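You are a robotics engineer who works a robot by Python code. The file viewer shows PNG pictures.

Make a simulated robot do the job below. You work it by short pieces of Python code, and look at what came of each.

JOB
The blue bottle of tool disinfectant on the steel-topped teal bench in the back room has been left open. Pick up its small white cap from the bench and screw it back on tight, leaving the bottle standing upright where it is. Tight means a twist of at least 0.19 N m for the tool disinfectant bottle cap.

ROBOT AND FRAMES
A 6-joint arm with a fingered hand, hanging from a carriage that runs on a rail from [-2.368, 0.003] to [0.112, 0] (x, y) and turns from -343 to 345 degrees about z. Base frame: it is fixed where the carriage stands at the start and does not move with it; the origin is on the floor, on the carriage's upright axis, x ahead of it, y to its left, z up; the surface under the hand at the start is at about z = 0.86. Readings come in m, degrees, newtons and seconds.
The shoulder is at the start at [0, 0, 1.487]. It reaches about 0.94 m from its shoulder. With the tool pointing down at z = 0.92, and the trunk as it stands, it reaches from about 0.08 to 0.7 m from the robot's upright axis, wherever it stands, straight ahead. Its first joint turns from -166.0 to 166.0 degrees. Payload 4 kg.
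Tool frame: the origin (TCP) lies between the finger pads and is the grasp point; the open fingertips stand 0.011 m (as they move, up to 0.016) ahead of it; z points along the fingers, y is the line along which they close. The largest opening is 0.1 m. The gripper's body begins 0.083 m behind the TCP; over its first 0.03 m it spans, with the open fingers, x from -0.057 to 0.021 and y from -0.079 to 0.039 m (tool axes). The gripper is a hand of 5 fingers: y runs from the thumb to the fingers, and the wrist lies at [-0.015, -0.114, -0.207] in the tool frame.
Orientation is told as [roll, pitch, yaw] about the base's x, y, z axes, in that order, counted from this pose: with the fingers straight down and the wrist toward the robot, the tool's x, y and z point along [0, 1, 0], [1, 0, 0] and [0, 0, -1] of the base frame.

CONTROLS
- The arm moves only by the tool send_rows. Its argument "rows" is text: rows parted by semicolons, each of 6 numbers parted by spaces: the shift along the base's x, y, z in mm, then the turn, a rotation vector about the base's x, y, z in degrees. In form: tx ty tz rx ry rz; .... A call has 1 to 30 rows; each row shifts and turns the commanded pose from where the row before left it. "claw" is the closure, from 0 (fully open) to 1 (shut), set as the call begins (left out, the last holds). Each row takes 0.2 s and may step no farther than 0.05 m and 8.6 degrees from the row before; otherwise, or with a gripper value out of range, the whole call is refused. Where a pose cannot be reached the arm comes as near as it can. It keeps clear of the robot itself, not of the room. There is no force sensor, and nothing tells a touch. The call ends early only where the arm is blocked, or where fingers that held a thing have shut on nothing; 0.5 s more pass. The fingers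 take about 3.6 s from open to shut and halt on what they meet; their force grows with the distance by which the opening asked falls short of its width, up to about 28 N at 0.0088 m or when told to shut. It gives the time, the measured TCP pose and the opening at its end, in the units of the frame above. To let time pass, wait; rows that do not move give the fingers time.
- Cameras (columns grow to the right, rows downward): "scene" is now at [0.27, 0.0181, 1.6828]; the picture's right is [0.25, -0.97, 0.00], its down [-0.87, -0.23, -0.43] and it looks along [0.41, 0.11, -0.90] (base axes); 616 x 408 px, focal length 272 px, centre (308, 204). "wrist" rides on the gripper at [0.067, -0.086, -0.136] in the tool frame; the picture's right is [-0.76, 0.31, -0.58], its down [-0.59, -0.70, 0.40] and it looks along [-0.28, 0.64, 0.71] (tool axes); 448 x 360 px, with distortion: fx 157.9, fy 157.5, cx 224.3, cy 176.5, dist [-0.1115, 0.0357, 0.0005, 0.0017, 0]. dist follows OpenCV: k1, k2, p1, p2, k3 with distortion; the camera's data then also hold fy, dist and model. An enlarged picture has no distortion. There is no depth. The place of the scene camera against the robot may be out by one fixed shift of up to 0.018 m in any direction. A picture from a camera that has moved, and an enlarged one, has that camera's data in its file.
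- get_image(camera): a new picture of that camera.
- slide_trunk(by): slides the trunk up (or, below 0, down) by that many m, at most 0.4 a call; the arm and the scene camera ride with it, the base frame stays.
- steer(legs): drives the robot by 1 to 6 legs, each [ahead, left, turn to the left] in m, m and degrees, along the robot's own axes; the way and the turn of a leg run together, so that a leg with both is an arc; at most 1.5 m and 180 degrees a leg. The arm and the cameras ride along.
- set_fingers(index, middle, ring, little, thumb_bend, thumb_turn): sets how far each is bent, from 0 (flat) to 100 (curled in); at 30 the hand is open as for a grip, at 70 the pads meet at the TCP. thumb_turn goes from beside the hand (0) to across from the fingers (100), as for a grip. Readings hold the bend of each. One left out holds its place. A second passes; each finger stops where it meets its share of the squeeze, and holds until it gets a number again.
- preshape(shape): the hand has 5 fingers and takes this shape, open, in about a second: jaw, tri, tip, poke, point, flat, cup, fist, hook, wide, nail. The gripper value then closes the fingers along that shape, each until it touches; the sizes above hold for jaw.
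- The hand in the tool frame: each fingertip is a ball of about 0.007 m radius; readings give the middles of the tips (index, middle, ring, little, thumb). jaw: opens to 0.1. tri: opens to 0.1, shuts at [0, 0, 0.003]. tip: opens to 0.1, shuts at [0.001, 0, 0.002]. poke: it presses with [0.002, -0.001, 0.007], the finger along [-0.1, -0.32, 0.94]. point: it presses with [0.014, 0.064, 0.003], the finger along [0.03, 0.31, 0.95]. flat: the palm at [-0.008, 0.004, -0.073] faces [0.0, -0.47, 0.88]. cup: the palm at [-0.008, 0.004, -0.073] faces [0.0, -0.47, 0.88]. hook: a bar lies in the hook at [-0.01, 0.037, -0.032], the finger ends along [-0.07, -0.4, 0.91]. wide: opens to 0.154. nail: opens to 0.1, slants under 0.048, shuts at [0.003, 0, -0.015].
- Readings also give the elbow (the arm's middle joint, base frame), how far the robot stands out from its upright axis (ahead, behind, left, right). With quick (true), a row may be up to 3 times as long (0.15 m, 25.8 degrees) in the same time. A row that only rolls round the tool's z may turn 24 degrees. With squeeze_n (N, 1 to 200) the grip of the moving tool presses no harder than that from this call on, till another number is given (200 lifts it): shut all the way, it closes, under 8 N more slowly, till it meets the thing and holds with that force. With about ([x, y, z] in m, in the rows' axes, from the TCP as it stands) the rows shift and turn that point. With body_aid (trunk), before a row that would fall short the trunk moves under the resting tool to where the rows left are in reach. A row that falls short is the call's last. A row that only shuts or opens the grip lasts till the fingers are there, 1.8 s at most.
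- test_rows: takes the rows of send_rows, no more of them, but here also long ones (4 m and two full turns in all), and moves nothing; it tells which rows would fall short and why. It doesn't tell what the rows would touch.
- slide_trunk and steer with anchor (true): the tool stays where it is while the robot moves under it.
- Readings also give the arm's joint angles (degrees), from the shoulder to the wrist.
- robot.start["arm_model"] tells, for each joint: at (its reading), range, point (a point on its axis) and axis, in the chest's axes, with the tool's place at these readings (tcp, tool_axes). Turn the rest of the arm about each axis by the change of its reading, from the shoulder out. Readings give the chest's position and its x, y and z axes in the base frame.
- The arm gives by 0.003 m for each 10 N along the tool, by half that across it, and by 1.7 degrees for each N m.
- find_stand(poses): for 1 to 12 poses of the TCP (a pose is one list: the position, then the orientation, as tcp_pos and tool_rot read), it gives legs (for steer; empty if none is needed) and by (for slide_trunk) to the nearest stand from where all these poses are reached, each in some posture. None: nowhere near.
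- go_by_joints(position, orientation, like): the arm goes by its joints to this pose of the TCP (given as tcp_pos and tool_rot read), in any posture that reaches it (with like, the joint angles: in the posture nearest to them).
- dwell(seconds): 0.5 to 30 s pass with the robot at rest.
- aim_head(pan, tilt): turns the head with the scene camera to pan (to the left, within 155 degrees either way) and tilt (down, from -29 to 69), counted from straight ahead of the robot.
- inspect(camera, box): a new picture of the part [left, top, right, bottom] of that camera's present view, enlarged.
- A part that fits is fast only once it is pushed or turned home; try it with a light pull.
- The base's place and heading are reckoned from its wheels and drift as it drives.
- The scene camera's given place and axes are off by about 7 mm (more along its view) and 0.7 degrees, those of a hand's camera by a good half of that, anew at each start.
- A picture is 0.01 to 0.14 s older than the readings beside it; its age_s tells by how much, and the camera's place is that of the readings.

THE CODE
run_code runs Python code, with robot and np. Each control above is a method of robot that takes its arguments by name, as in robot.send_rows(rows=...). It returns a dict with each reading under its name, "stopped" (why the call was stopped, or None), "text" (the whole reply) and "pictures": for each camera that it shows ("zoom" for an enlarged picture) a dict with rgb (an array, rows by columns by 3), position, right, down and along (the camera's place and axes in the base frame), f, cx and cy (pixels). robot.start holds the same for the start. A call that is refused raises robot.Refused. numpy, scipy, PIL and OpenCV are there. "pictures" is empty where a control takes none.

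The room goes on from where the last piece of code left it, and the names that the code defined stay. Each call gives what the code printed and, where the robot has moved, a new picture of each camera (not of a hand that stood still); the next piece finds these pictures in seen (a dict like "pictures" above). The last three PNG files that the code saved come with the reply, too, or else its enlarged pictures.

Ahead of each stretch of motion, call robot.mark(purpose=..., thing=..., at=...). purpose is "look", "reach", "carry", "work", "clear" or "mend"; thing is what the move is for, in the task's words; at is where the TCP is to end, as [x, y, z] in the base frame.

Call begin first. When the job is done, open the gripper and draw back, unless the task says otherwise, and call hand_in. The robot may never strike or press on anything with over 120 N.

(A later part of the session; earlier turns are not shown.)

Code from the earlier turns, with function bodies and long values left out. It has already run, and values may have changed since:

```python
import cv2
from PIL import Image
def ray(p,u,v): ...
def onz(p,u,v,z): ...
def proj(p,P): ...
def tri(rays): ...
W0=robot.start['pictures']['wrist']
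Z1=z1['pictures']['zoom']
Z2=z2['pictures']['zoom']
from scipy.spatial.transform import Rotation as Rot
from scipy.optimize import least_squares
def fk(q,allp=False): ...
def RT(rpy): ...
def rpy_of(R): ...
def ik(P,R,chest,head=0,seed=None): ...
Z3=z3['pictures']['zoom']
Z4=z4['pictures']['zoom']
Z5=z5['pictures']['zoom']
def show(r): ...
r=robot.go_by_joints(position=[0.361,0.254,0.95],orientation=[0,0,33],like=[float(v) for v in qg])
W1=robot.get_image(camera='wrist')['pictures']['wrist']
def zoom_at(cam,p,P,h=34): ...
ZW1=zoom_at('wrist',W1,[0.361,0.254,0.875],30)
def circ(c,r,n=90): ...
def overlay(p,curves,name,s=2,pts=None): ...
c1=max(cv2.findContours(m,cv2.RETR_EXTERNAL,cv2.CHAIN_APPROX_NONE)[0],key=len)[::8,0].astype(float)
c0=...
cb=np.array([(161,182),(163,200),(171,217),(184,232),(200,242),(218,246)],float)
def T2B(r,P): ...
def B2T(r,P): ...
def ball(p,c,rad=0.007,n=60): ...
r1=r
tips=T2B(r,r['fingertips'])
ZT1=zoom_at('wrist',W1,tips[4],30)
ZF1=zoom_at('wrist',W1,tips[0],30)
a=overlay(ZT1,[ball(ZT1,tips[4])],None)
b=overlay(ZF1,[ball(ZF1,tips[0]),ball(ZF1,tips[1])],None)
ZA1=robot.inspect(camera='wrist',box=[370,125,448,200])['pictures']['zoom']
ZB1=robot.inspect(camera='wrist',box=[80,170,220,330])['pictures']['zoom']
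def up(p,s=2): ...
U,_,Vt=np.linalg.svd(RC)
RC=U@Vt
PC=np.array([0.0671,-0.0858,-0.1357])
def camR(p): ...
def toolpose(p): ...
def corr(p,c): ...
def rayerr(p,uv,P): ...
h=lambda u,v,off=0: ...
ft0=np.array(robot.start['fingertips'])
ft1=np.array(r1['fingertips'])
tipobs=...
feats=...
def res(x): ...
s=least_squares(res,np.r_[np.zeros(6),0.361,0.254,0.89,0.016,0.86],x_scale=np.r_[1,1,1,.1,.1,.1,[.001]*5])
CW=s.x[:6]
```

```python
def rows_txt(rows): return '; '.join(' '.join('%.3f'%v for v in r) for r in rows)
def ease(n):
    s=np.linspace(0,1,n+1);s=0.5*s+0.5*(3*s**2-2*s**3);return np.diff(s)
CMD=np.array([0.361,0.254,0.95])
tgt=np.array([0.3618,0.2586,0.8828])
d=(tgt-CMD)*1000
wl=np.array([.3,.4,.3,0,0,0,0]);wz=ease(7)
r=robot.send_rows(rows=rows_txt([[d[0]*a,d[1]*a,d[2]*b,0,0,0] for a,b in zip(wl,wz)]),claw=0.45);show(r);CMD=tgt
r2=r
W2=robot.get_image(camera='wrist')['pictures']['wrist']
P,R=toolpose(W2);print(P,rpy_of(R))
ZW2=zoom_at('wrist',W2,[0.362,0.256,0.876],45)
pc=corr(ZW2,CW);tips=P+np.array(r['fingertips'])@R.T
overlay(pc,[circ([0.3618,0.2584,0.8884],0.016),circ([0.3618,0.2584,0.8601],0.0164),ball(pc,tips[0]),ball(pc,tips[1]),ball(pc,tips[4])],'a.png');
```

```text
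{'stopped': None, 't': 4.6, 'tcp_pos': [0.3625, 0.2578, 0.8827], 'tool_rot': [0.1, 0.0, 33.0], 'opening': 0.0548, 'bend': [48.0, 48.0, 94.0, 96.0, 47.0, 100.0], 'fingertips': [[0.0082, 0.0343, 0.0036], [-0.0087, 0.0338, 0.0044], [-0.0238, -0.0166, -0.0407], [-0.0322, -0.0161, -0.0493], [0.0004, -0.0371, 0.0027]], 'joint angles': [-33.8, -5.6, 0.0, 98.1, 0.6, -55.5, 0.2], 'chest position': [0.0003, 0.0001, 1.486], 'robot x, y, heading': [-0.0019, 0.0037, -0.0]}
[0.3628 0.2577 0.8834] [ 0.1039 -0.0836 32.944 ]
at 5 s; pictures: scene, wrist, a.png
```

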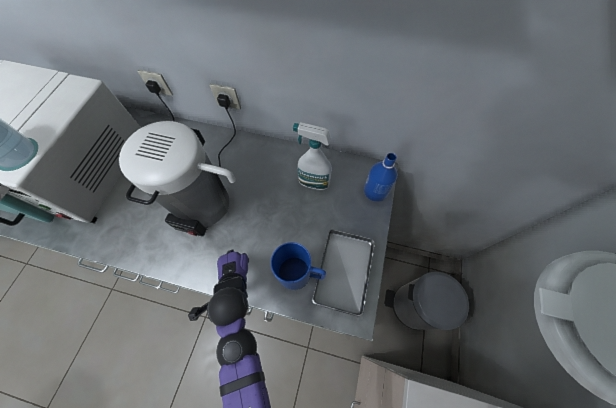

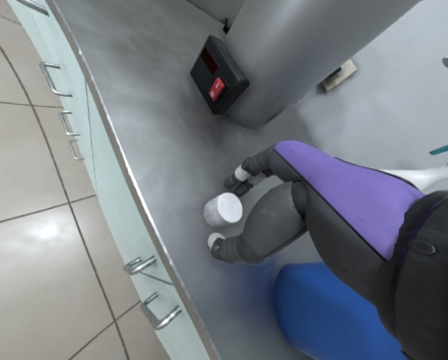

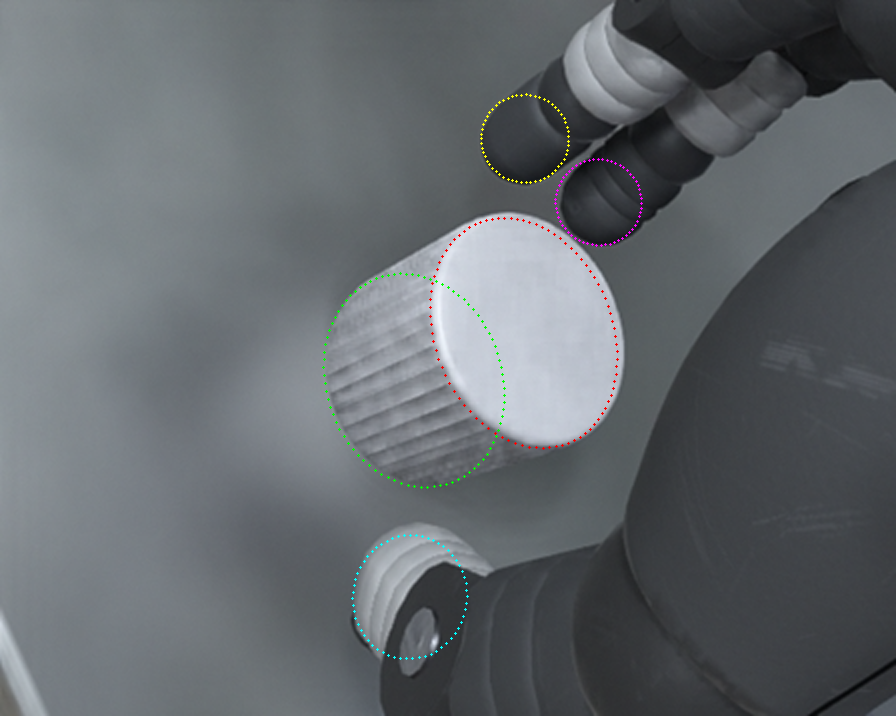

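```python
from scipy.ndimage import map_coordinates, gaussian_filter
def snap(p,curve,w=6,sign=0,chan=None,minmag=2):
    g=p['rgb'].astype(float);g=g.mean(2) if chan is None else g@np.array(chan)
    g=gaussian_filter(g,0.8)
    uv=proj(p,curve);t=np.gradient(uv,axis=0);t/=np.linalg.norm(t,axis=1)[:,None];n=np.c_[t[:,1],-t[:,0]]
    out=[];ss=np.arange(-w,w+.01,.25)
    for a,b,tt in zip(uv,n,t):
        pr=np.mean([map_coordinates(g,[a[1]+ss*b[1]+k*tt[1],a[0]+ss*b[0]+k*tt[0]],order=1) for k in (-1,0,1)],0)
        d=np.gradient(pr,.25);d=np.abs(d) if sign==0 else d*sign
        i=d.argmax()
        if d[i]>minmag and 0<i<len(ss)-1: out.append(a+ss[i]*b)
    return np.array(out)
c2=snap(pc,circ([0.3618,0.2584,0.8893],0.016,40),5)
cb2=np.array([h(*a) for a in [(325,365),(329,400),(345,437),(370,466),(400,484),(430,488)]])
ft2=np.array(r2['fingertips'])
tipobs+= [(ZW2,h(525,138),ft2[0]),(ZW2,h(602,202),ft2[1])]
capobs=[(ZW1,c1,0),(Z2,c0,0),(ZW1,cb,1),(ZW2,c2,0),(ZW2,cb2,1)]
def res_cal(x):
    c=x[:6];out=list(c[:3]/2.5)+list(c[3:]/0.25)
    for p,uv,t in tipobs:
        P,R=toolpose(p);out+=list(rayerr(corr(p,c),uv,P+R@t)/1.0)
    for f in feats:
        P,_=tri([ray(corr(p,c),*uv) for p,uv in f])
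        for p,uv in f: out+=list(rayerr(corr(p,c),uv,P)/0.7)
    y=x[6:11]
    for p,cs,k in capobs:
        pc=corr(p,c)
        out+= [(np.linalg.norm(onz(pc,u,v,y[4] if k else y[2])[:2]-y[:2])-y[3]-0.0003*k)*1000/(0.25*np.sqrt(len(cs))) for u,v in cs]
    out.append((y[4]-0.86)/0.004)
    return np.array(out)
s=least_squares(res_cal,s.x,x_scale=np.r_[1,1,1,.1,.1,.1,[.001]*5]);XCAL=s.x
print(s.x);print(np.sqrt(np.diag(np.linalg.inv(s.jac.T@s.jac))))
CW=s.x[:6];y=s.x[6:]
P,R=toolpose(W2);print('cap top in tool',(y[:3]-P)@R)
pc=corr(ZW2,CW)
overlay(pc,[circ(y[:3],y[3]),circ([y[0],y[1],y[4]],y[3]+.0003),ball(pc,tips[0]),ball(pc,tips[1]),ball(pc,tips[4])],'a.png',pts=c2);
```

```text
[-4.3122 -1.6363  0.641   0.0654 -0.3027  0.0325  0.3608  0.2584  0.8905  0.016   0.8615]
[0.7652 0.8028 1.6082 0.1975 0.1738 0.1425 0.0014 0.0004 0.0016 0.0002 0.0018]
cap top in tool [ 0.0017 -0.0013 -0.0071]
at 5 s; pictures: a.png
```

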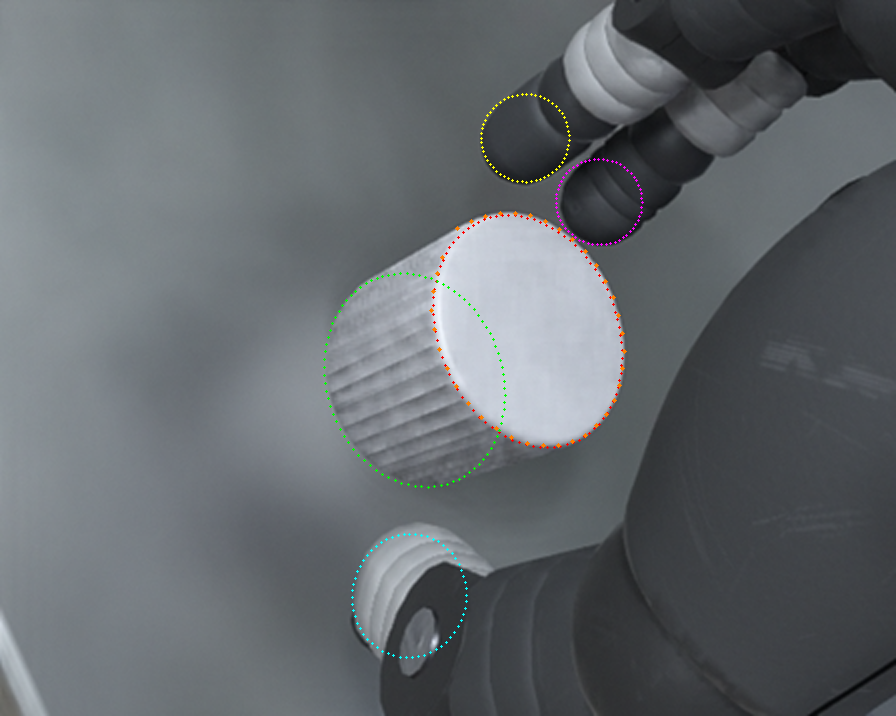

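```python
d=R@np.array([0.0015,-0.0005,0.002])*1000
r=robot.send_rows(rows=rows_txt([[*d,0,0,0],[0]*6]),claw=1.0,squeeze_n=15);show(r);CMD=CMD+d/1000
W3=robot.get_image(camera='wrist')['pictures']['wrist']
P,R=toolpose(W3);print(P,rpy_of(R))
ZW3=zoom_at('wrist',W3,[0.362,0.256,0.876],40)
pc=corr(ZW3,CW);tips=P+np.array(r['fingertips'])@R.T
overlay(pc,[circ(y[:3],y[3]),circ([y[0],y[1],y[4]],y[3]+.0003),ball(pc,tips[0]),ball(pc,tips[1]),ball(pc,tips[4])],'a.png');
```

```text
{'stopped': None, 't': 5.4, 'tcp_pos': [0.3604, 0.259, 0.8817], 'tool_rot': [0.1, 0.0, 33.0], 'opening': 0.039, 'bend': [57.0, 57.0, 94.0, 96.0, 52.0, 100.0], 'fingertips': [[0.0078, 0.0234, 0.0034], [-0.0087, 0.0226, 0.0034], [-0.0238, -0.0166, -0.0407], [-0.0322, -0.0161, -0.0493], [-0.0002, -0.0302, 0.0032]], 'joint angles': [-34.3, -5.6, 0.0, 97.7, 1.2, -55.1, 0.1], 'chest position': [0.0003, 0.0001, 1.486], 'robot x, y, heading': [-0.0019, 0.0037, -0.0]}
[0.3614 0.2593 0.8818] [ 0.1905 -0.1863 32.9852]
at 5 s; pictures: scene, wrist, a.png
```

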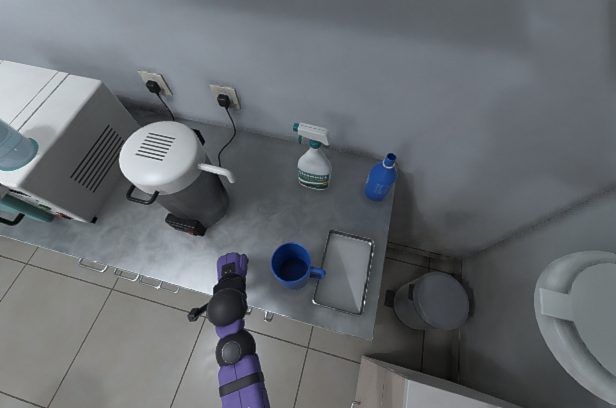

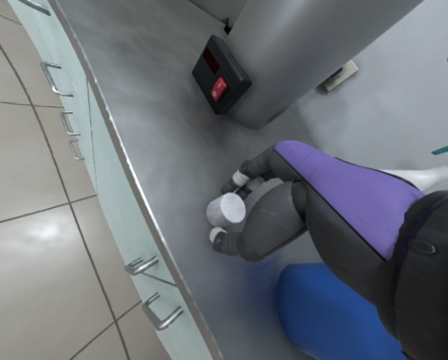

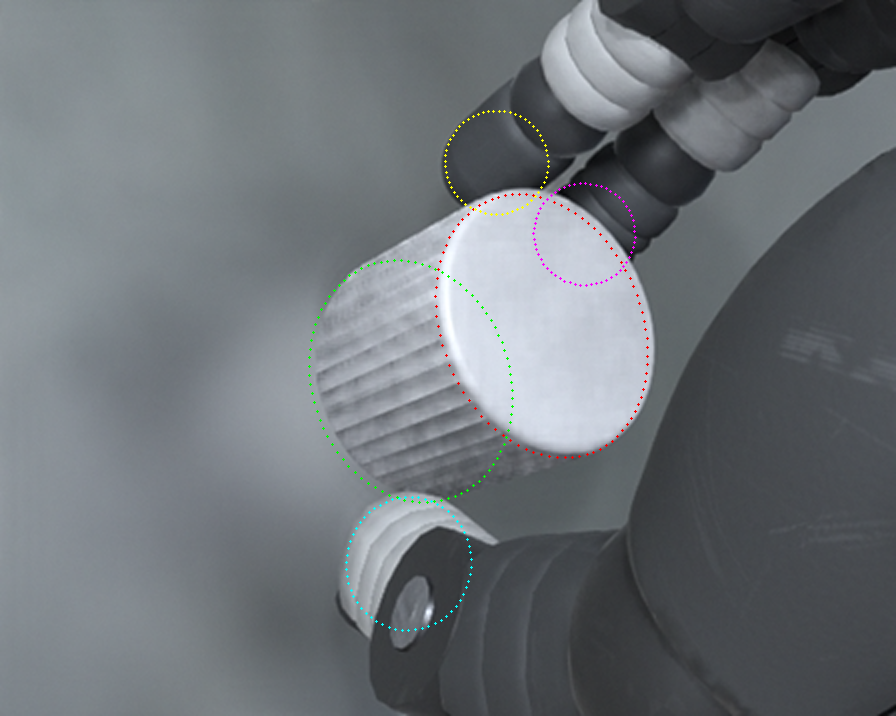

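```python
r=robot.send_rows(rows='0 0 0 0 0 0');show(r)
W3=robot.get_image(camera='wrist')['pictures']['wrist']
P,R=toolpose(W3);print(P,rpy_of(R))
ZW3=zoom_at('wrist',W3,[0.362,0.256,0.876],40)
pc=corr(ZW3,CW);tips=P+np.array(r['fingertips'])@R.T
overlay(pc,[circ(y[:3],y[3]),circ([y[0],y[1],y[4]],y[3]+.0003),ball(pc,tips[0]),ball(pc,tips[1]),ball(pc,tips[4])],'a.png');
```

```text
{'stopped': None, 't': 6.5, 'tcp_pos': [0.3605, 0.2589, 0.8818], 'tool_rot': [0.1, 0.0, 33.0], 'opening': 0.0248, 'bend': [62.0, 62.0, 96.0, 99.0, 58.0, 100.0], 'fingertips': [[0.0088, 0.0167, 0.005], [-0.0089, 0.0174, 0.0042], [-0.0223, -0.0174, -0.0447], [-0.0322, -0.018, -0.0531], [0.0011, -0.0215, 0.0023]], 'joint angles': [-34.3, -5.6, 0.0, 97.7, 1.1, -55.1, 0.1], 'chest position': [0.0003, 0.0001, 1.486], 'robot x, y, heading': [-0.0019, 0.0037, -0.0]}
[0.3615 0.2593 0.8818] [ 0.1974 -0.1872 32.9697]
at 6 s; pictures: scene, wrist, a.png
```

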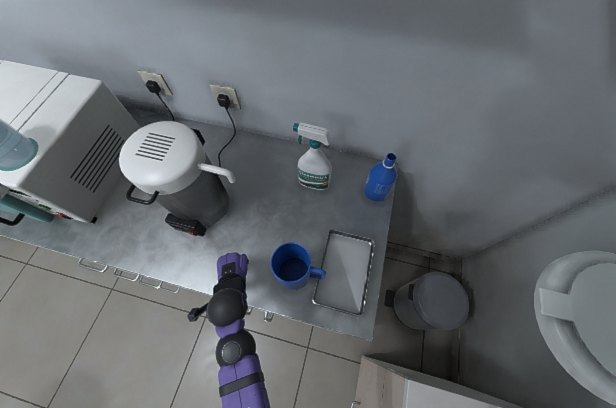

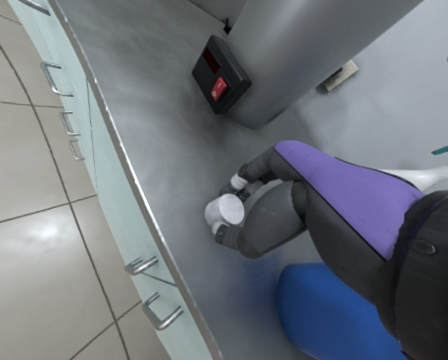

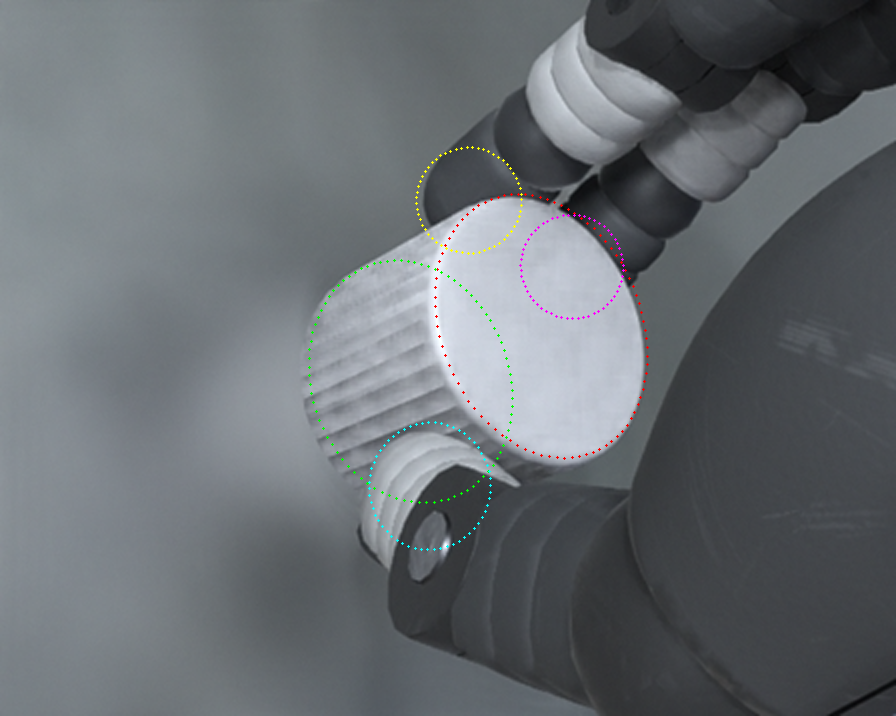

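```python
from scipy.interpolate import PchipInterpolator
for cz in (1.486,1.52):
    q=np.array([25,55,0,30,-70,-52,0.]);tr=[]
    for yaw in range(48,-77,-4):
        q,e=ik([0.75,-0.095,1.062],RT([0,0,yaw]),np.array([0.11,0,cz]),0,q);tr.append(np.r_[yaw,q,e])
    print(cz);print(np.array(tr)[::3].round(0))
def path(keys,n):
    keys=np.array(keys,float);dd=np.r_[0,np.cumsum(np.linalg.norm(np.diff(keys[:,:3],axis=0),axis=1))];dd/=dd[-1]
    return PchipInterpolator(dd,keys)(np.r_[0,np.cumsum(ease(n))].clip(0,1))
keys=[[*CMD,33],[CMD[0]+.003,CMD[1],0.95,33],[0.42,0.225,1.055,30],[0.53,0.12,1.085,25],[0.61,0.0,1.105,32],[0.64,-0.095,1.118,45]]
pp=path(keys,22);q=np.array(r['joint angles'])
for k in pp:
    q,e=ik(k[:3],RT([0,0,k[3]]),np.array([0,0,1.486]),0,q);print(k.round(3),q.round(0),round(e,1))
```

```text
1.486
[[ 48.  25.  56.   0.  34. -73. -53.  -1.   0.]
 [ 36.  25.  48.   0.  50. -72. -56.  13.   0.]
 [ 24.  23.  42.   0.  62. -66. -61.  22.   0.]
 [ 12.  21.  37.   0.  71. -55. -67.  25.   0.]
 [  0.  17.  32.   0.  79. -34. -72.  20.   0.]
 [-12.   8.  29.   0.  83.  10. -75.  -6.   0.]
 [-24.   1.  33.   0.  78.  46. -71. -26.   0.]
 [-36.  -3.  37.   0.  71.  64. -65. -29.   0.]
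 [-48.  -6.  42.   0.  63.  74. -60. -24.   0.]
 [-60.  -7.  47.   0.  52.  80. -56. -16.   0.]
 [-72.  -8.  55.   0.  37.  82. -53.  -2.   0.]]
1.52
[[ 48.  25.  55.   0.  29. -66. -51.  -9.   0.]
 [ 36.  24.  46.   0.  47. -64. -55.   5.   0.]
 [ 24.  23.  40.   0.  60. -58. -59.  13.   0.]
 [ 12.  20.  34.   0.  69. -46. -64.  16.   0.]
 [  0.  15.  30.   0.  76. -25. -68.  11.   0.]
 [-12.   8.  28.   0.  79.   6. -70.  -3.   0.]
 [-24.   2.  30.   0.  76.  36. -67. -16.   0.]
 [-36.  -3.  34.   0.  69.  55. -63. -19.   0.]
 [-48.  -5.  39.   0.  61.  66. -58. -15.   0.]
 [-60.  -7.  45.   0.  49.  73. -55.  -7.   0.]
 [-72.  -8.  53.   0.  33.  75. -52.   7.   0.]]
[ 0.361  0.26   0.881 33.   ] [-34.  -6.   0.  98.   2. -55.  -0.] 0.0
[ 0.361  0.26   0.897 33.   ] [-34.  -6.   0. 101.   2. -58.  -0.] 0.0
[ 0.361  0.26   0.916 33.   ] [-34.  -6.   0. 104.   2. -61.  -0.] 0.0
[ 0.363  0.26   0.937 33.   ] [-34.  -5.   0. 107.   2. -65.  -1.] 0.0
[ 0.365  0.259  0.96  32.96 ] [-34.  -5.   0. 111.   2. -69.  -1.] 0.0
[ 0.373  0.255  0.987 32.564] [-32.  -3.   0. 114.  -0. -74.   0.] 0.0
[ 0.387  0.247  1.016 31.807] [-27.  -0.   0. 116. -14. -79.  10.] 0.0
[ 0.404  0.236  1.041 30.841] [-40.  10.   0. 114.  73. -84. -66.] 2.3
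[ 0.422  0.223  1.056 29.885] [-35.   9.   0. 116.  52. -86. -48.] 0.0
[ 0.443  0.207  1.065 28.703] [-31.  11.   0. 114.  54. -88. -52.] 0.0
[ 0.468  0.185  1.072 27.278] [-28.  15.   0. 111.  63. -90. -63.] 0.0
[ 0.494  0.159  1.077 25.964] [-24.  21.   0. 107.  76. -91. -78.] 0.0
[ 0.519  0.133  1.082 25.128] [-20.  25.   0. 102.  84. -93. -88.] 1.6
[ 0.54   0.108  1.087 25.121] [-16.  28.   0.  98.  84. -95. -91.] 5.0
[ 0.56   0.082  1.092 26.042] [-12.  32.   0.  93.  84. -97. -95.] 9.4
[ 0.579  0.056  1.096 27.611] [  -9.   35.    0.   89.   84. -100. -100.] 14.6
[ 0.595  0.03   1.1   29.534] [  -5.   39.    0.   84.   84. -102. -105.] 19.9
[ 0.608  0.005  1.104 31.556] [  -2.   41.    0.   79.   84. -105. -109.] 24.9
[ 0.618 -0.018  1.108 33.801] [   0.   44.    0.   76.   84. -107. -114.] 29.2
[ 0.626 -0.041  1.111 36.65 ] [   3.   46.    0.   72.   84. -109. -119.] 33.4
[ 0.632 -0.062  1.114 39.679] [   5.   49.    0.   68.   84. -111. -124.] 37.2
[ 0.637 -0.08   1.116 42.543] [   7.   50.    0.   64.   84. -113. -129.] 40.5
[ 0.64  -0.095  1.118 45.   ] [   9.   52.    0.   62.   84. -114. -133.] 43.3
at 6 s; pictures: none, as the robot has not moved
```

```python
C2=CMD+[0,0,0.05]
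keys=[[*C2,33],[C2[0]+.008,C2[1]-.002,0.985,33],[0.42,0.225,1.062,29],[0.53,0.12,1.085,20],[0.61,0.0,1.10,24],[0.64,-0.095,1.118,43]]
pp=path(keys,20);q=np.array(r['joint angles'])
for k in pp:
    q,e=ik(k[:3],RT([0,0,k[3]]),np.array([0,0,1.536]),0,q);print(k.round(3),q.round(0),round(e,1))
cz=1.536
q=np.array([25,55,0,30,-70,-52,0.]);tr=[]
for yaw in range(48,-81,-4):
    q,e=ik([0.75,-0.095,1.058],RT([0,0,yaw]),np.array([0.11,0,cz]),0,q);tr.append(np.r_[yaw,q,e])
print(np.array(tr)[::2].round(0))
print('jug rim',tri([ray(Z4,260,258),ray(corr(Z5,CW),289,167)]))
for uv in ((280,264),(320,258),(340,275)): 
    o,d=ray(corr(W1,CW),*uv);print([ (o+d*t).round(3) for t in (0.15,0.2,0.25)])
```

```text
[ 0.361  0.26   0.931 33.   ] [-34.  -6.   0.  98.   2. -55.  -0.] 0.0
[ 0.362  0.259  0.947 33.   ] [-34.  -6.   0. 101.   2. -58.  -0.] 0.0
[ 0.365  0.259  0.967 33.   ] [-34.  -5.   0. 104.   1. -61.  -0.] 0.0
[ 0.369  0.257  0.988 32.991] [-33.  -5.   0. 107.  -0. -65.   0.] 0.0
[ 0.379  0.252  1.013 32.437] [-31.  -3.   0. 110.  -2. -69.   1.] 0.0
[ 0.395  0.243  1.038 31.152] [-28.  -1.   0. 112.  -8. -74.   5.] 0.0
[ 0.414  0.23   1.058 29.515] [-22.   2.   0. 113. -19. -77.  13.] 0.0
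[ 0.434  0.214  1.067 27.754] [-17.   5.   0. 111. -31. -78.  22.] 0.0
[ 0.458  0.194  1.073 25.298] [-13.   8.   0. 109. -39. -78.  28.] 0.0
[ 0.484  0.17   1.078 22.695] [ -8.  11.   0. 106. -44. -78.  31.] 0.0
[ 0.51   0.143  1.082 20.682] [ -4.  14.   0. 103. -48. -77.  34.] 0.0
[ 0.533  0.117  1.086 20.004] [ -0.  18.   0.  99. -54. -75.  37.] 0.0
[ 0.554  0.09   1.089 20.315] [  4.  21.   0.  94. -59. -73.  38.] 0.0
[ 0.574  0.063  1.092 21.061] [  7.  25.   0.  89. -62. -71.  37.] 0.0
[ 0.591  0.036  1.095 22.143] [ 11.  28.   0.  84. -64. -69.  35.] 0.0
[ 0.606  0.01   1.099 23.457] [ 14.  32.   0.  79. -66. -67.  33.] 0.0
[ 0.616 -0.015  1.102 25.438] [ 16.  35.   0.  74. -68. -64.  30.] 0.0
[ 0.625 -0.039  1.107 29.417] [ 19.  39.   0.  67. -71. -61.  26.] 0.0
[ 0.632 -0.061  1.111 34.267] [ 22.  44.   0.  59. -73. -59.  21.] 0.0
[ 0.637 -0.08   1.115 39.001] [ 24.  48.   0.  50. -74. -56.  14.] 0.0
[ 0.64  -0.095  1.118 43.   ] [ 25.  53.   0.  42. -74. -54.   7.] 0.0
[[ 48.  25.  55.   0.  25. -61. -49. -15.   0.]
 [ 40.  24.  48.   0.  39. -61. -52.  -4.   0.]
 [ 32.  24.  43.   0.  49. -58. -54.   3.   0.]
 [ 24.  22.  39.   0.  58. -53. -57.   8.   0.]
 [ 16.  21.  35.   0.  64. -46. -60.  11.   0.]
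 [  8.  18.  32.   0.  70. -35. -63.  11.   0.]
 [  0.  15.  29.   0.  74. -22. -65.   8.   0.]
 [ -8.  11.  28.   0.  76.  -4. -66.   2.   0.]
 [-16.   6.  28.   0.  76.  15. -66.  -6.   0.]
 [-24.   2.  29.   0.  74.  31. -65. -11.   0.]
 [-32.  -1.  32.   0.  70.  44. -62. -13.   0.]
 [-40.  -3.  35.   0.  65.  54. -59. -13.   0.]
 [-48.  -5.  38.   0.  59.  61. -57. -10.   0.]
 [-56.  -6.  42.   0.  51.  67. -54.  -5.   0.]
 [-64.  -7.  47.   0.  42.  70. -53.   2.   0.]
 [-72.  -8.  53.   0.  29.  70. -51.  12.   0.]
 [-80.  -8.  64.   0.   3.  61. -47.  34.   0.]]
jug rim (array([0.4112, 0.099 , 1.0028]), [np.float64(0.00515393270413976), np.float64(0.005153932704139697)])
[array([0.347, 0.196, 0.991]), array([0.379, 0.173, 0.96 ]), array([0.411, 0.15 , 0.93 ])]
[array([0.362, 0.19 , 1.017]), array([0.399, 0.164, 0.995]), array([0.436, 0.139, 0.973])]
[array([0.359, 0.178, 1.026]), array([0.395, 0.149, 1.008]), array([0.431, 0.119, 0.989])]
at 6 s; pictures: none, as the robot has not moved
```

```python
robot.mark(purpose='carry',thing='small white cap',at=[0.75,-0.095,1.062])
r=robot.slide_trunk(by=0.05);show(r)
dd=np.diff(pp,axis=0)
rows=[[*(a[:3]*1000),0,0,a[3]] for a in dd]
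t=robot.test_rows(rows=rows_txt(rows));print(t['text'])
```

```text
{'stopped': None, 't': 7.7, 'tcp_pos': [0.3605, 0.2603, 0.9311], 'tool_rot': [0.1, -0.1, 33.0], 'opening': 0.0244, 'bend': [63.0, 62.0, 100.0, 100.0, 58.0, 100.0], 'fingertips': [[0.0088, 0.0167, 0.005], [-0.0094, 0.0165, 0.0041], [-0.0228, -0.0202, -0.0541], [-0.032, -0.0171, -0.0618], [0.0006, -0.0235, 0.0026]], 'joint angles': [-34.3, -5.6, 0.0, 97.7, 1.2, -55.0, 0.1], 'chest position': [0.0001, -0.0011, 1.5356], 'robot x, y, heading': [-0.0019, 0.0037, -0.0]}
every row is in reach
fingertips at the last pose, as now bent (base frame): [[0.646, -0.077, 1.115], [0.659, -0.091, 1.115], [0.641, -0.126, 1.173], [0.65, -0.13, 1.181], [0.623, -0.11, 1.116]]
at 8 s; pictures: scene, wrist
```

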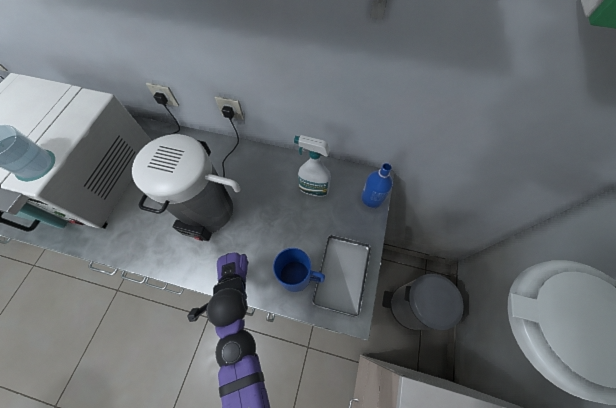

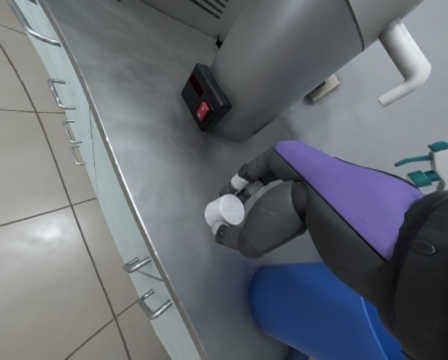

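```python
S4=seen['scene'];W4=seen['wrist']
ZS4=zoom_at('scene',S4,[0.75,-0.095,0.97],34)
ZS4b=zoom_at('scene',S4,[0.735,0.12,1.05],34)
r=robot.send_rows(rows=rows_txt(rows));show(r);CMD=pp[-1,:3].copy();r5=r
W5=robot.get_image(camera='wrist')['pictures']['wrist'];S5=robot.get_image(camera='scene')['pictures']['scene']
P,R=toolpose(W5);print(P,rpy_of(R))
ZS5=zoom_at('scene',S5,[0.75,-0.095,0.97],34)
ZW5=zoom_at('wrist',W5,P+R@[0,0,0.006],32)
```

```text
{'stopped': None, 't': 12.2, 'tcp_pos': [0.6394, -0.0961, 1.1186], 'tool_rot': [-0.1, -0.1, 42.8], 'opening': 0.0239, 'bend': [65.0, 63.0, 100.0, 100.0, 58.0, 100.0], 'fingertips': [[0.0088, 0.0162, 0.0023], [-0.0108, 0.0156, 0.0044], [-0.0224, -0.0206, -0.0549], [-0.0321, -0.0175, -0.0629], [-0.0008, -0.0225, 0.0031]], 'joint angles': [25.3, 52.6, 0.0, 42.2, -74.3, -54.6, 7.5], 'chest position': [0.0, -0.0011, 1.5357], 'robot x, y, heading': [-0.0019, 0.0037, -0.0]}
[ 0.6401 -0.0953  1.1194] [-0.0746  0.003  42.9185]
at 12 s; pictures: scene, wrist, 036_zoom.png, 040_zoom.png, 041_zoom.png
```

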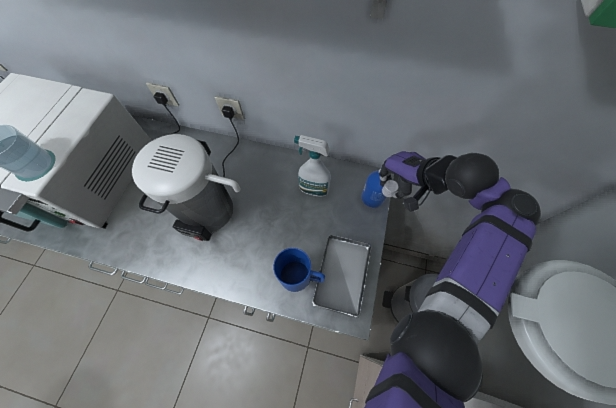

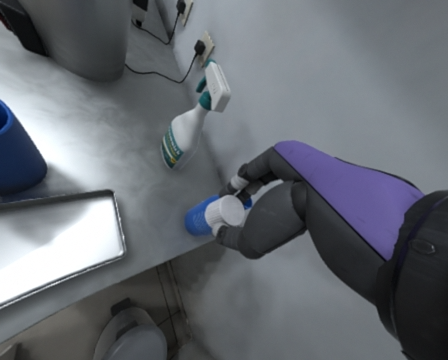

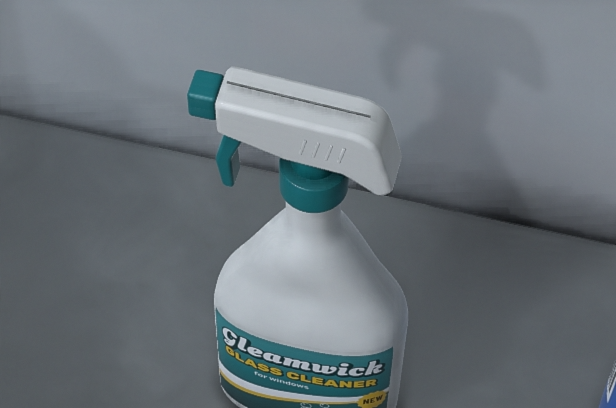

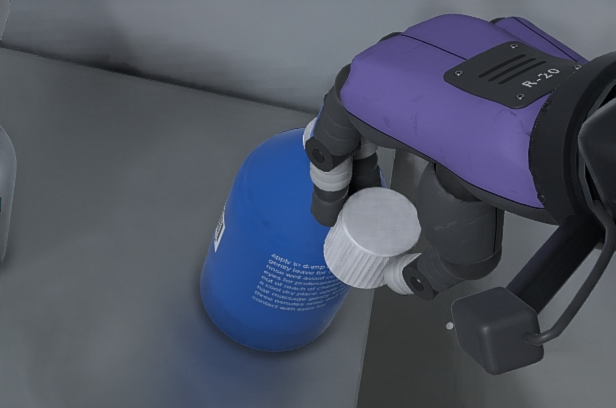

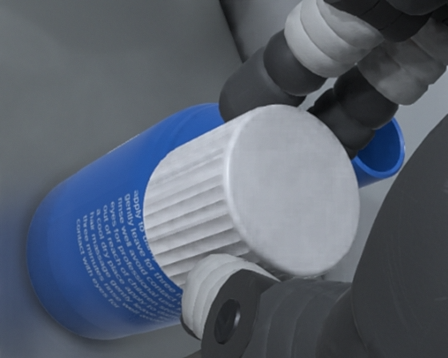

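```python
ZW5n=robot.inspect(camera='wrist',box=[205,172,279,232])['pictures']['zoom']
Image.fromarray(np.hstack([up(ZW5,2),up(ZW5n,2)])).save('a.png')
Image.fromarray(up(ZS4,2)).save('b.png')
Image.fromarray(up(ZS5,2)).save('c.png')
print(tri([ray(corr(ZW5,CW),377,147),ray(Z1,341,111)]))
```

```text
(array([ 0.7686, -0.0957,  1.0347]), [np.float64(0.004414020471866182), np.float64(0.004414020471866252)])
at 12 s; pictures: a.png, b.png, c.png
```

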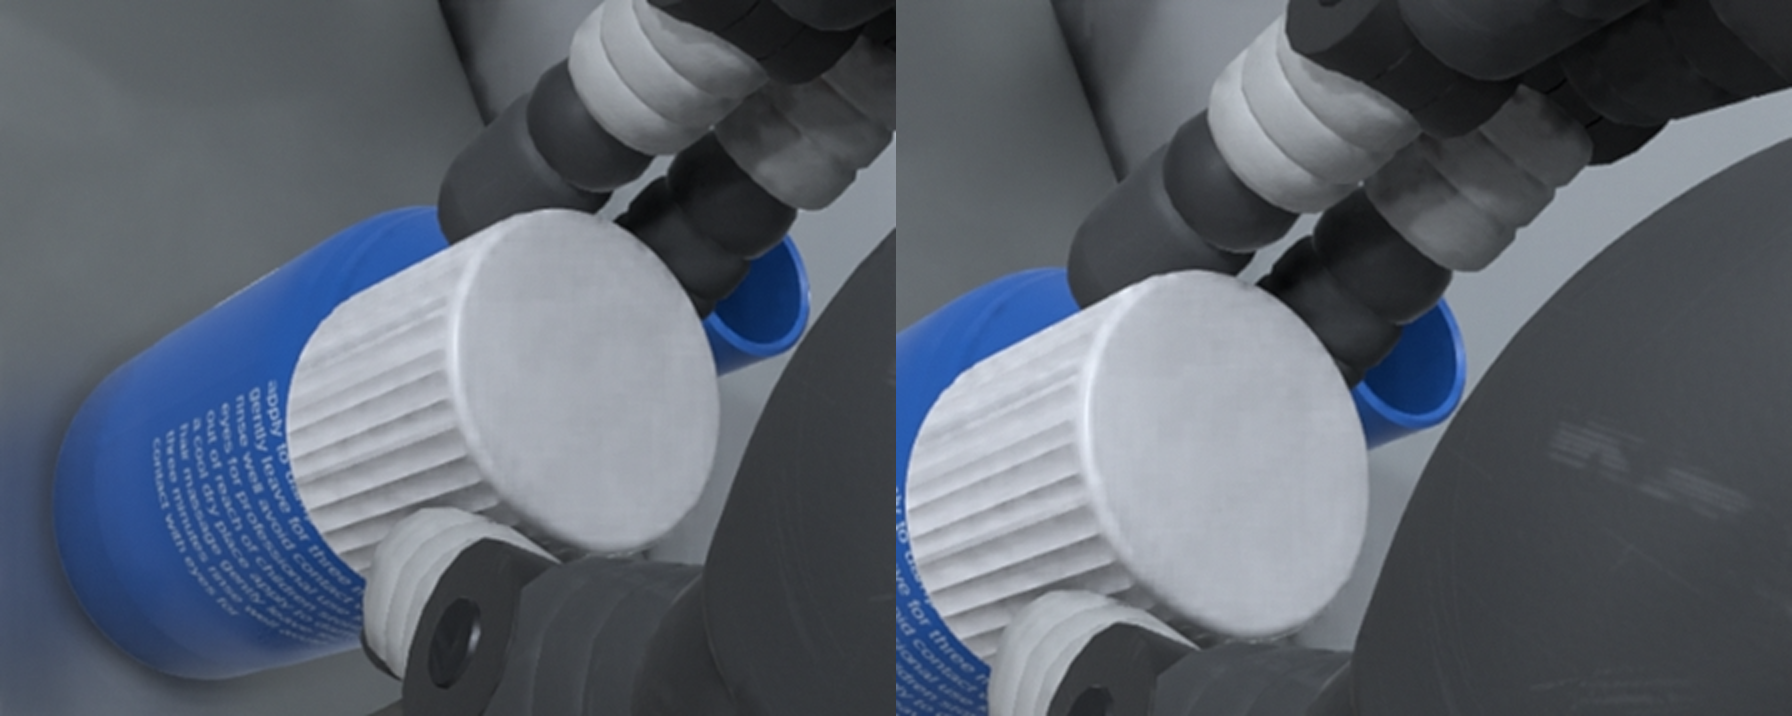

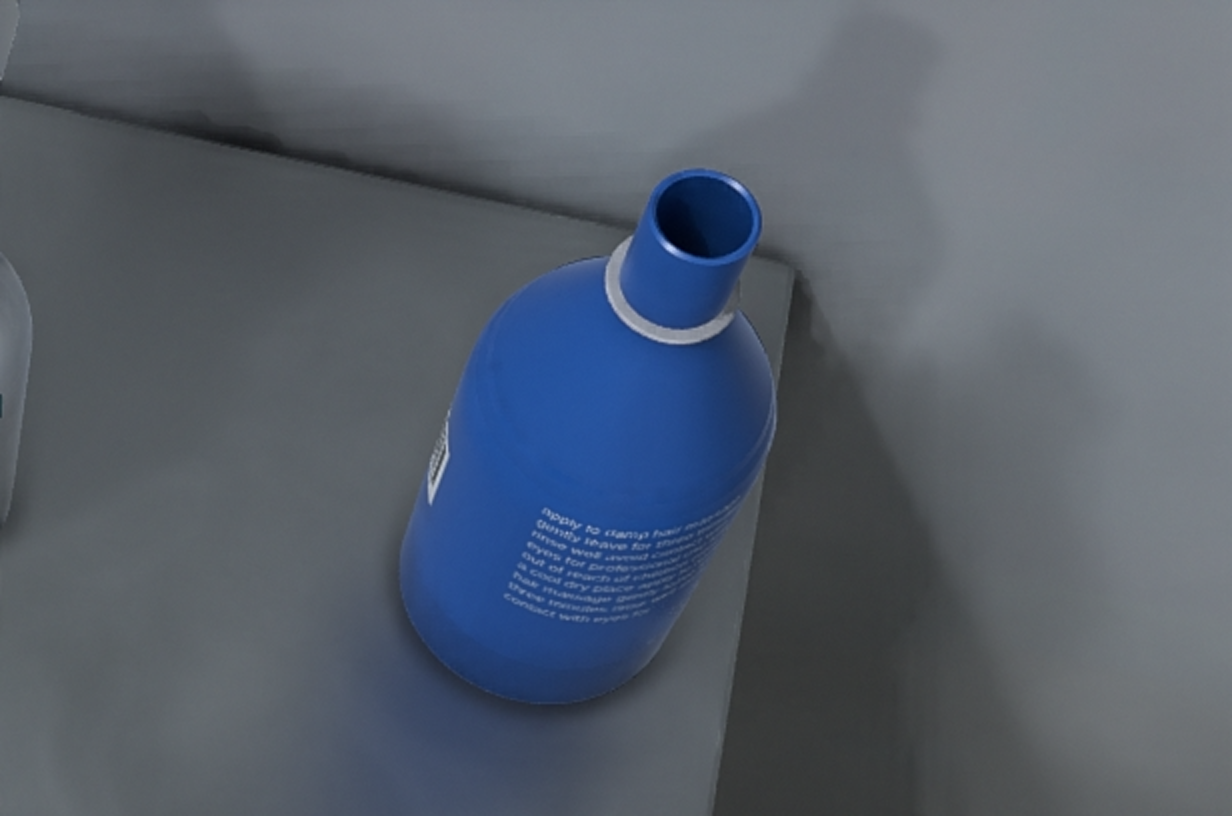

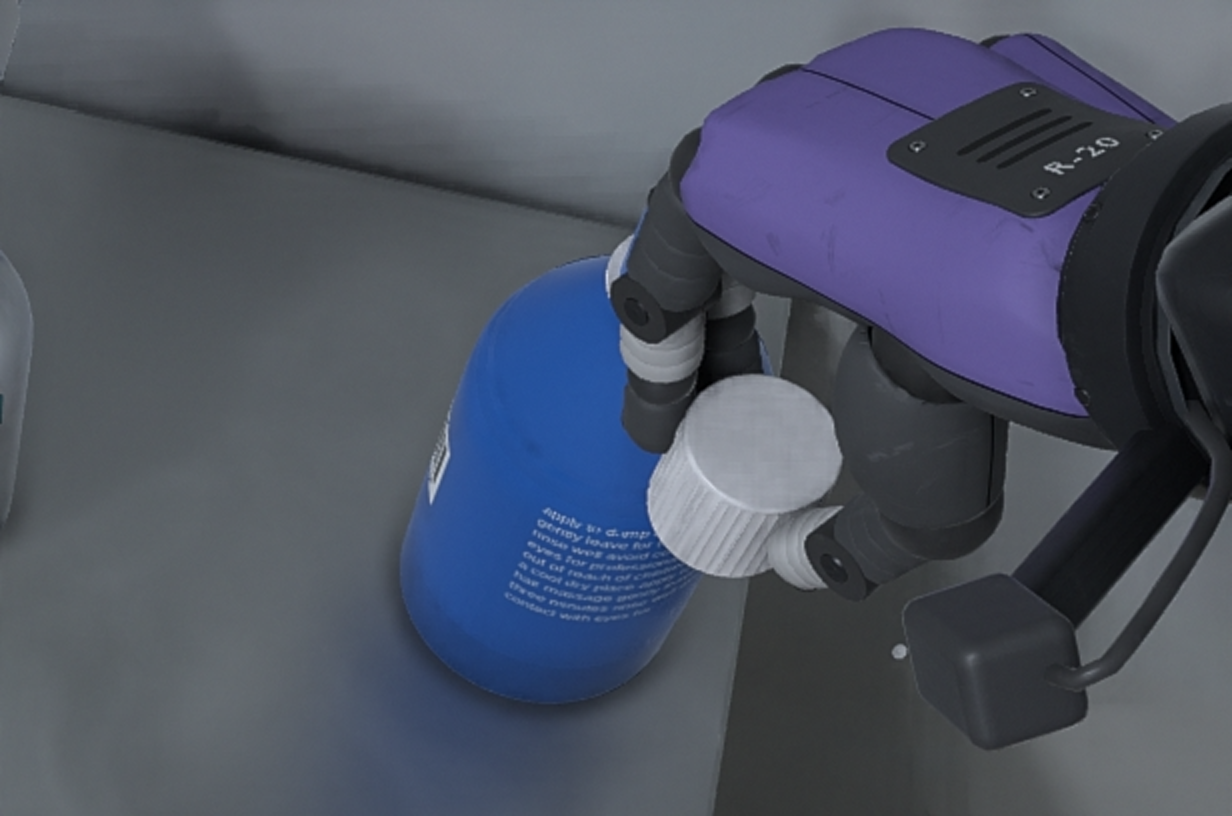

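```python
H=lambda L,off=0:np.array([h(u,v,off) for u,v in L])
def rays(p,uv):
    d=p['along']+np.outer((uv[:,0]-p['cx'])/p['f'],p['right'])+np.outer((uv[:,1]-p['cy'])/p['f'],p['down'])
    return p['position'],d/np.linalg.norm(d,axis=1)[:,None]
def cres(p,uv,C,n,rad):
    o,d=rays(p,uv);X=o+d*(((C-o)@n)/(d@n))[:,None]
    return (np.linalg.norm(X-C,axis=1)-rad)*1000
def sres(p,uv,C,n,rad):
    o,d=rays(p,uv);m=np.cross(d,n);m/=np.linalg.norm(m,axis=1)[:,None]
    return (np.abs(m@(C-o))-rad)*1000
def circ3(C,n,rad,k=60):
    a=np.cross(n,[0,1,0]);a/=np.linalg.norm(a);b=np.cross(n,a);t=np.linspace(0,2*np.pi,k)
    return C+rad*(np.outer(np.cos(t),a)+np.outer(np.sin(t),b))
EZ=np.array([0,0,1.])
w5top=H([(520,213),(555,208),(600,217),(640,245),(680,295),(705,345),(719,410),(712,470),(690,517),(660,543),(620,552),(575,544),(520,511),(480,465),(455,410),(446,345),(455,285),(480,238)])
w5bot=H([(335,307),(312,333),(295,372),(287,420),(291,470),(305,515),(328,552),(352,577)])
w5side=H([(380,280),(420,260),(470,234)])
s5top=H([(755,374),(790,381),(820,404),(838,435),(841,465),(828,494),(800,510),(770,514),(730,503),(700,478),(686,445),(692,408),(720,383)])
s5bot=H([(647,497),(652,523),(670,550),(700,571),(735,577),(765,572)])
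w5neck=H([(1448,300),(1460,330),(1466,365),(1461,400),(1445,421),(1420,429),(1395,423),(1372,407),(1356,388)],896)
s4neck=H([(700,168),(730,175),(752,194),(762,222),(755,247),(735,262),(708,266),(680,257),(658,238),(649,212),(656,187),(675,173)])
feats2=[[('w',ZW5,h(272,386)),('s',ZS4,h(546,511)),('s',Z1,(268.5,248.5))],[('w',ZW5,h(158,442)),('s',ZS4,h(507,596))],
 [('w',Z3,h(446,93)),('w',ZA1,h(1588,246,896)),('s',ZS4b,(226.5,82))],[('w',ZA1,h(1769,538,896)),('s',ZS4b,(370.5,116.5))],
 [('w',Z3,h(350,190)),('w',ZA1,h(1120,400,896)),('s',ZS4b,(229,180))],[('w',Z5,h(730,669)),('s',Z4,(396,392))]]
def capw(p,k):
    P,R=toolpose(p);n=R@np.array([k[3],k[4],-1]);n/=np.linalg.norm(n);return P+R@k[:3],n
def res_all(x):
    out=list(res_cal(x[:11]));cw=x[:6];cs=x[11:17];k=x[17:22];nk=x[22:26];rc=x[9];hc=x[8]-x[10]
    out+=list(cs[:3]/9)+list(cs[3:]/0.45)
    for f in feats2:
        pp_=[(corr(p,cw if a=='w' else cs),uv) for a,p,uv in f]
        P,_=tri([ray(p,*uv) for p,uv in pp_])
        for p,uv in pp_: out+=list(rayerr(p,uv,P)/0.8)
    C,n=capw(ZW5,k);a=corr(ZW5,cw);b=corr(ZS5,cs)
    for e in (cres(a,w5top,C,n,rc),cres(a,w5bot,C-n*hc,n,rc+.0003),sres(a,w5side,C,n,rc+.0003),cres(b,s5top,C,n,rc),cres(b,s5bot,C-n*hc,n,rc+.0003),
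              cres(corr(ZW5n,cw),w5neck,nk[:3],EZ,nk[3]),cres(corr(ZS4,cs),s4neck,nk[:3],EZ,nk[3])):
        out+=list(e/(0.2*np.sqrt(len(e))))
    return np.array(out)
x0=np.r_[XCAL,np.zeros(6),0,-.002,-.009,0,0,0.765,-0.095,1.04,0.014]
sc=np.r_[1,1,1,.1,.1,.1,[.001]*5,1,1,1,.1,.1,.1,[.001]*3,.01,.01,[.001]*4]
s=least_squares(res_all,x0,x_scale=sc);XA=s.x;sd=np.sqrt(np.diag(np.linalg.inv(s.jac.T@s.jac)))
for nm,a,b in (('cw',0,6),('cap',6,11),('cs',11,17),('in hand',17,22),('neck',22,26)): print(nm,XA[a:b],sd[a:b])
print(s.cost*2,len(s.fun),np.abs(s.fun).max())
CW=XA[:6];CS=XA[11:17];rc=XA[9];hc=XA[8]-XA[10];C,n=capw(ZW5,XA[17:22]);nk=XA[22:26]
cv=[circ3(C,n,rc),circ3(C-n*hc,n,rc+.0003),circ(nk[:3],nk[3],50)]
overlay(corr(ZW5,CW),cv,'a.png');overlay(corr(ZS5,CS),cv,'b.png');
```

```text
cw [-4.8833 -1.7291 -0.6582  0.046  -0.1864 -0.0374] [0.6719 0.6366 1.2775 0.1338 0.1433 0.0911]
cap [0.3602 0.2583 0.8907 0.0161 0.862 ] [0.0011 0.0004 0.0013 0.0001 0.0014]
cs [ 3.1567  3.8051 14.1711 -0.3784 -0.3393  0.0045] [3.5875 3.2908 2.934  0.2267 0.2723 0.2344]
in hand [ 0.0005 -0.0052 -0.0106 -0.008  -0.0074] [0.0008 0.0011 0.0015 0.0133 0.0147]
neck [ 0.7368 -0.0908  1.0608  0.0135] [0.0016 0.0005 0.0016 0.0002]
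32.850437871712174 290 1.9533001770039455
at 12 s; pictures: a.png, b.png
```

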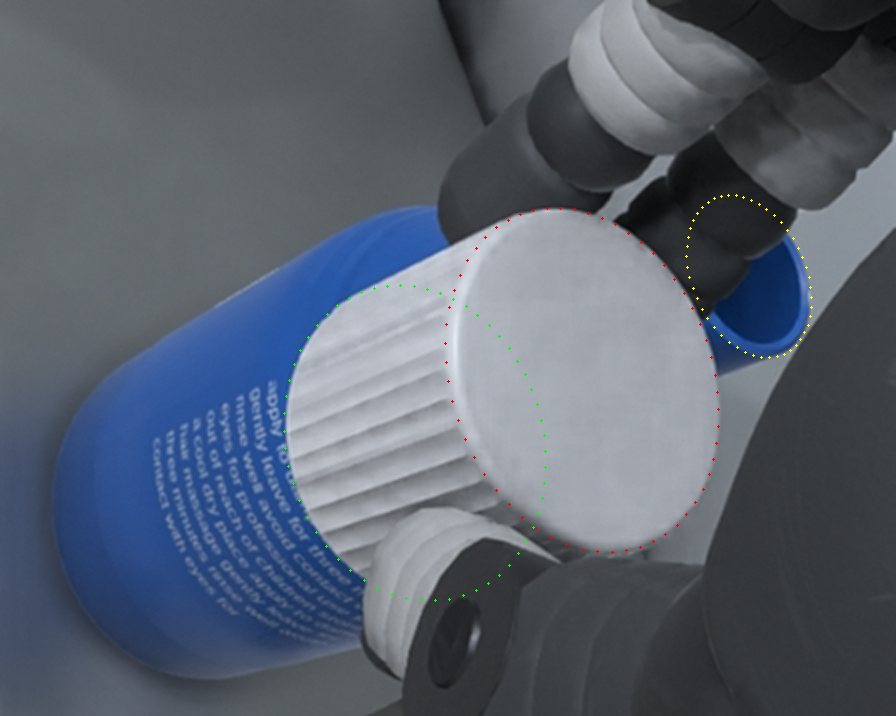

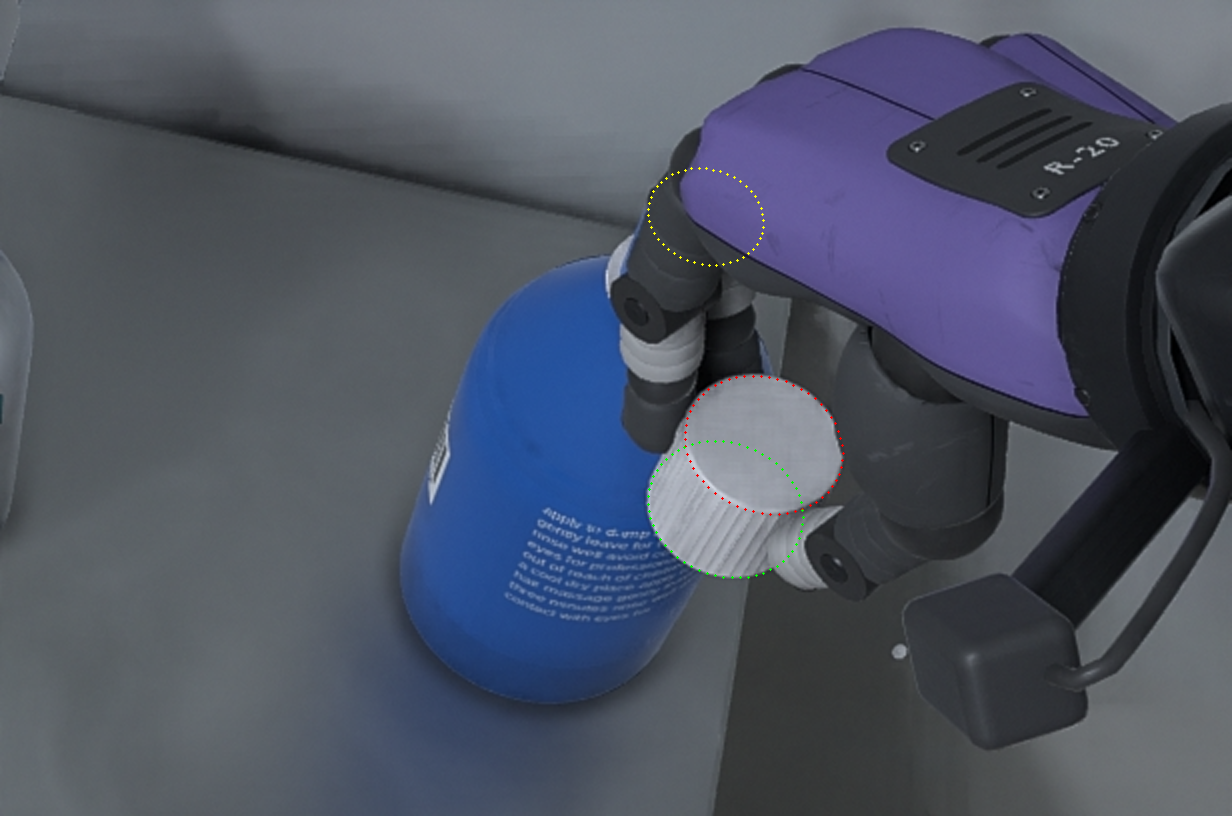

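```python
r=robot.steer(legs=[[0.102,0,0]]);show(r);r6=r
W6=robot.get_image(camera='wrist')['pictures']['wrist'];S6=robot.get_image(camera='scene')['pictures']['scene']
P,R=toolpose(W6);print(P,rpy_of(R),S6['position'],S5['position'],S6['right'])
ZS6=zoom_at('scene',S6,[0.745,-0.095,1.06],34)
ZW6=zoom_at('wrist',W6,P+R@[0,0,0.03],36)
C,n=capw(ZW6,XA[17:22]);print(C,n)
cv=[circ3(C,n,rc),circ3(C-n*hc,n,rc+.0003),circ(nk[:3],nk[3],50)]
overlay(corr(ZW6,CW),cv,'a.png',3);overlay(corr(ZS6,CS),cv,'b.png');
```

```text
{'stopped': None, 't': 13.6, 'tcp_pos': [0.7416, -0.0955, 1.1192], 'tool_rot': [-0.1, -0.1, 42.8], 'opening': 0.0232, 'bend': [64.0, 63.0, 100.0, 100.0, 58.0, 100.0], 'fingertips': [[0.0088, 0.0162, 0.0023], [-0.0079, 0.0165, 0.0038], [-0.0224, -0.0206, -0.0549], [-0.0321, -0.0175, -0.0629], [0.0014, -0.0237, 0.0033]], 'joint angles': [25.2, 52.6, 0.0, 42.3, -74.2, -54.6, 7.6], 'chest position': [0.1017, 0.0009, 1.5354], 'robot x, y, heading': [0.1074, -0.0026, -0.2]}
[ 0.7425 -0.0965  1.1188] [-0.1506  0.0413 42.726 ] [0.372  0.0181 1.7322] [0.2699 0.0181 1.7322] [ 0.2506 -0.9681  0.    ]
[ 0.7384 -0.0997  1.1294] [-0.0012 -0.0085  1.    ]
at 14 s; pictures: scene, wrist, a.png, b.png
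```

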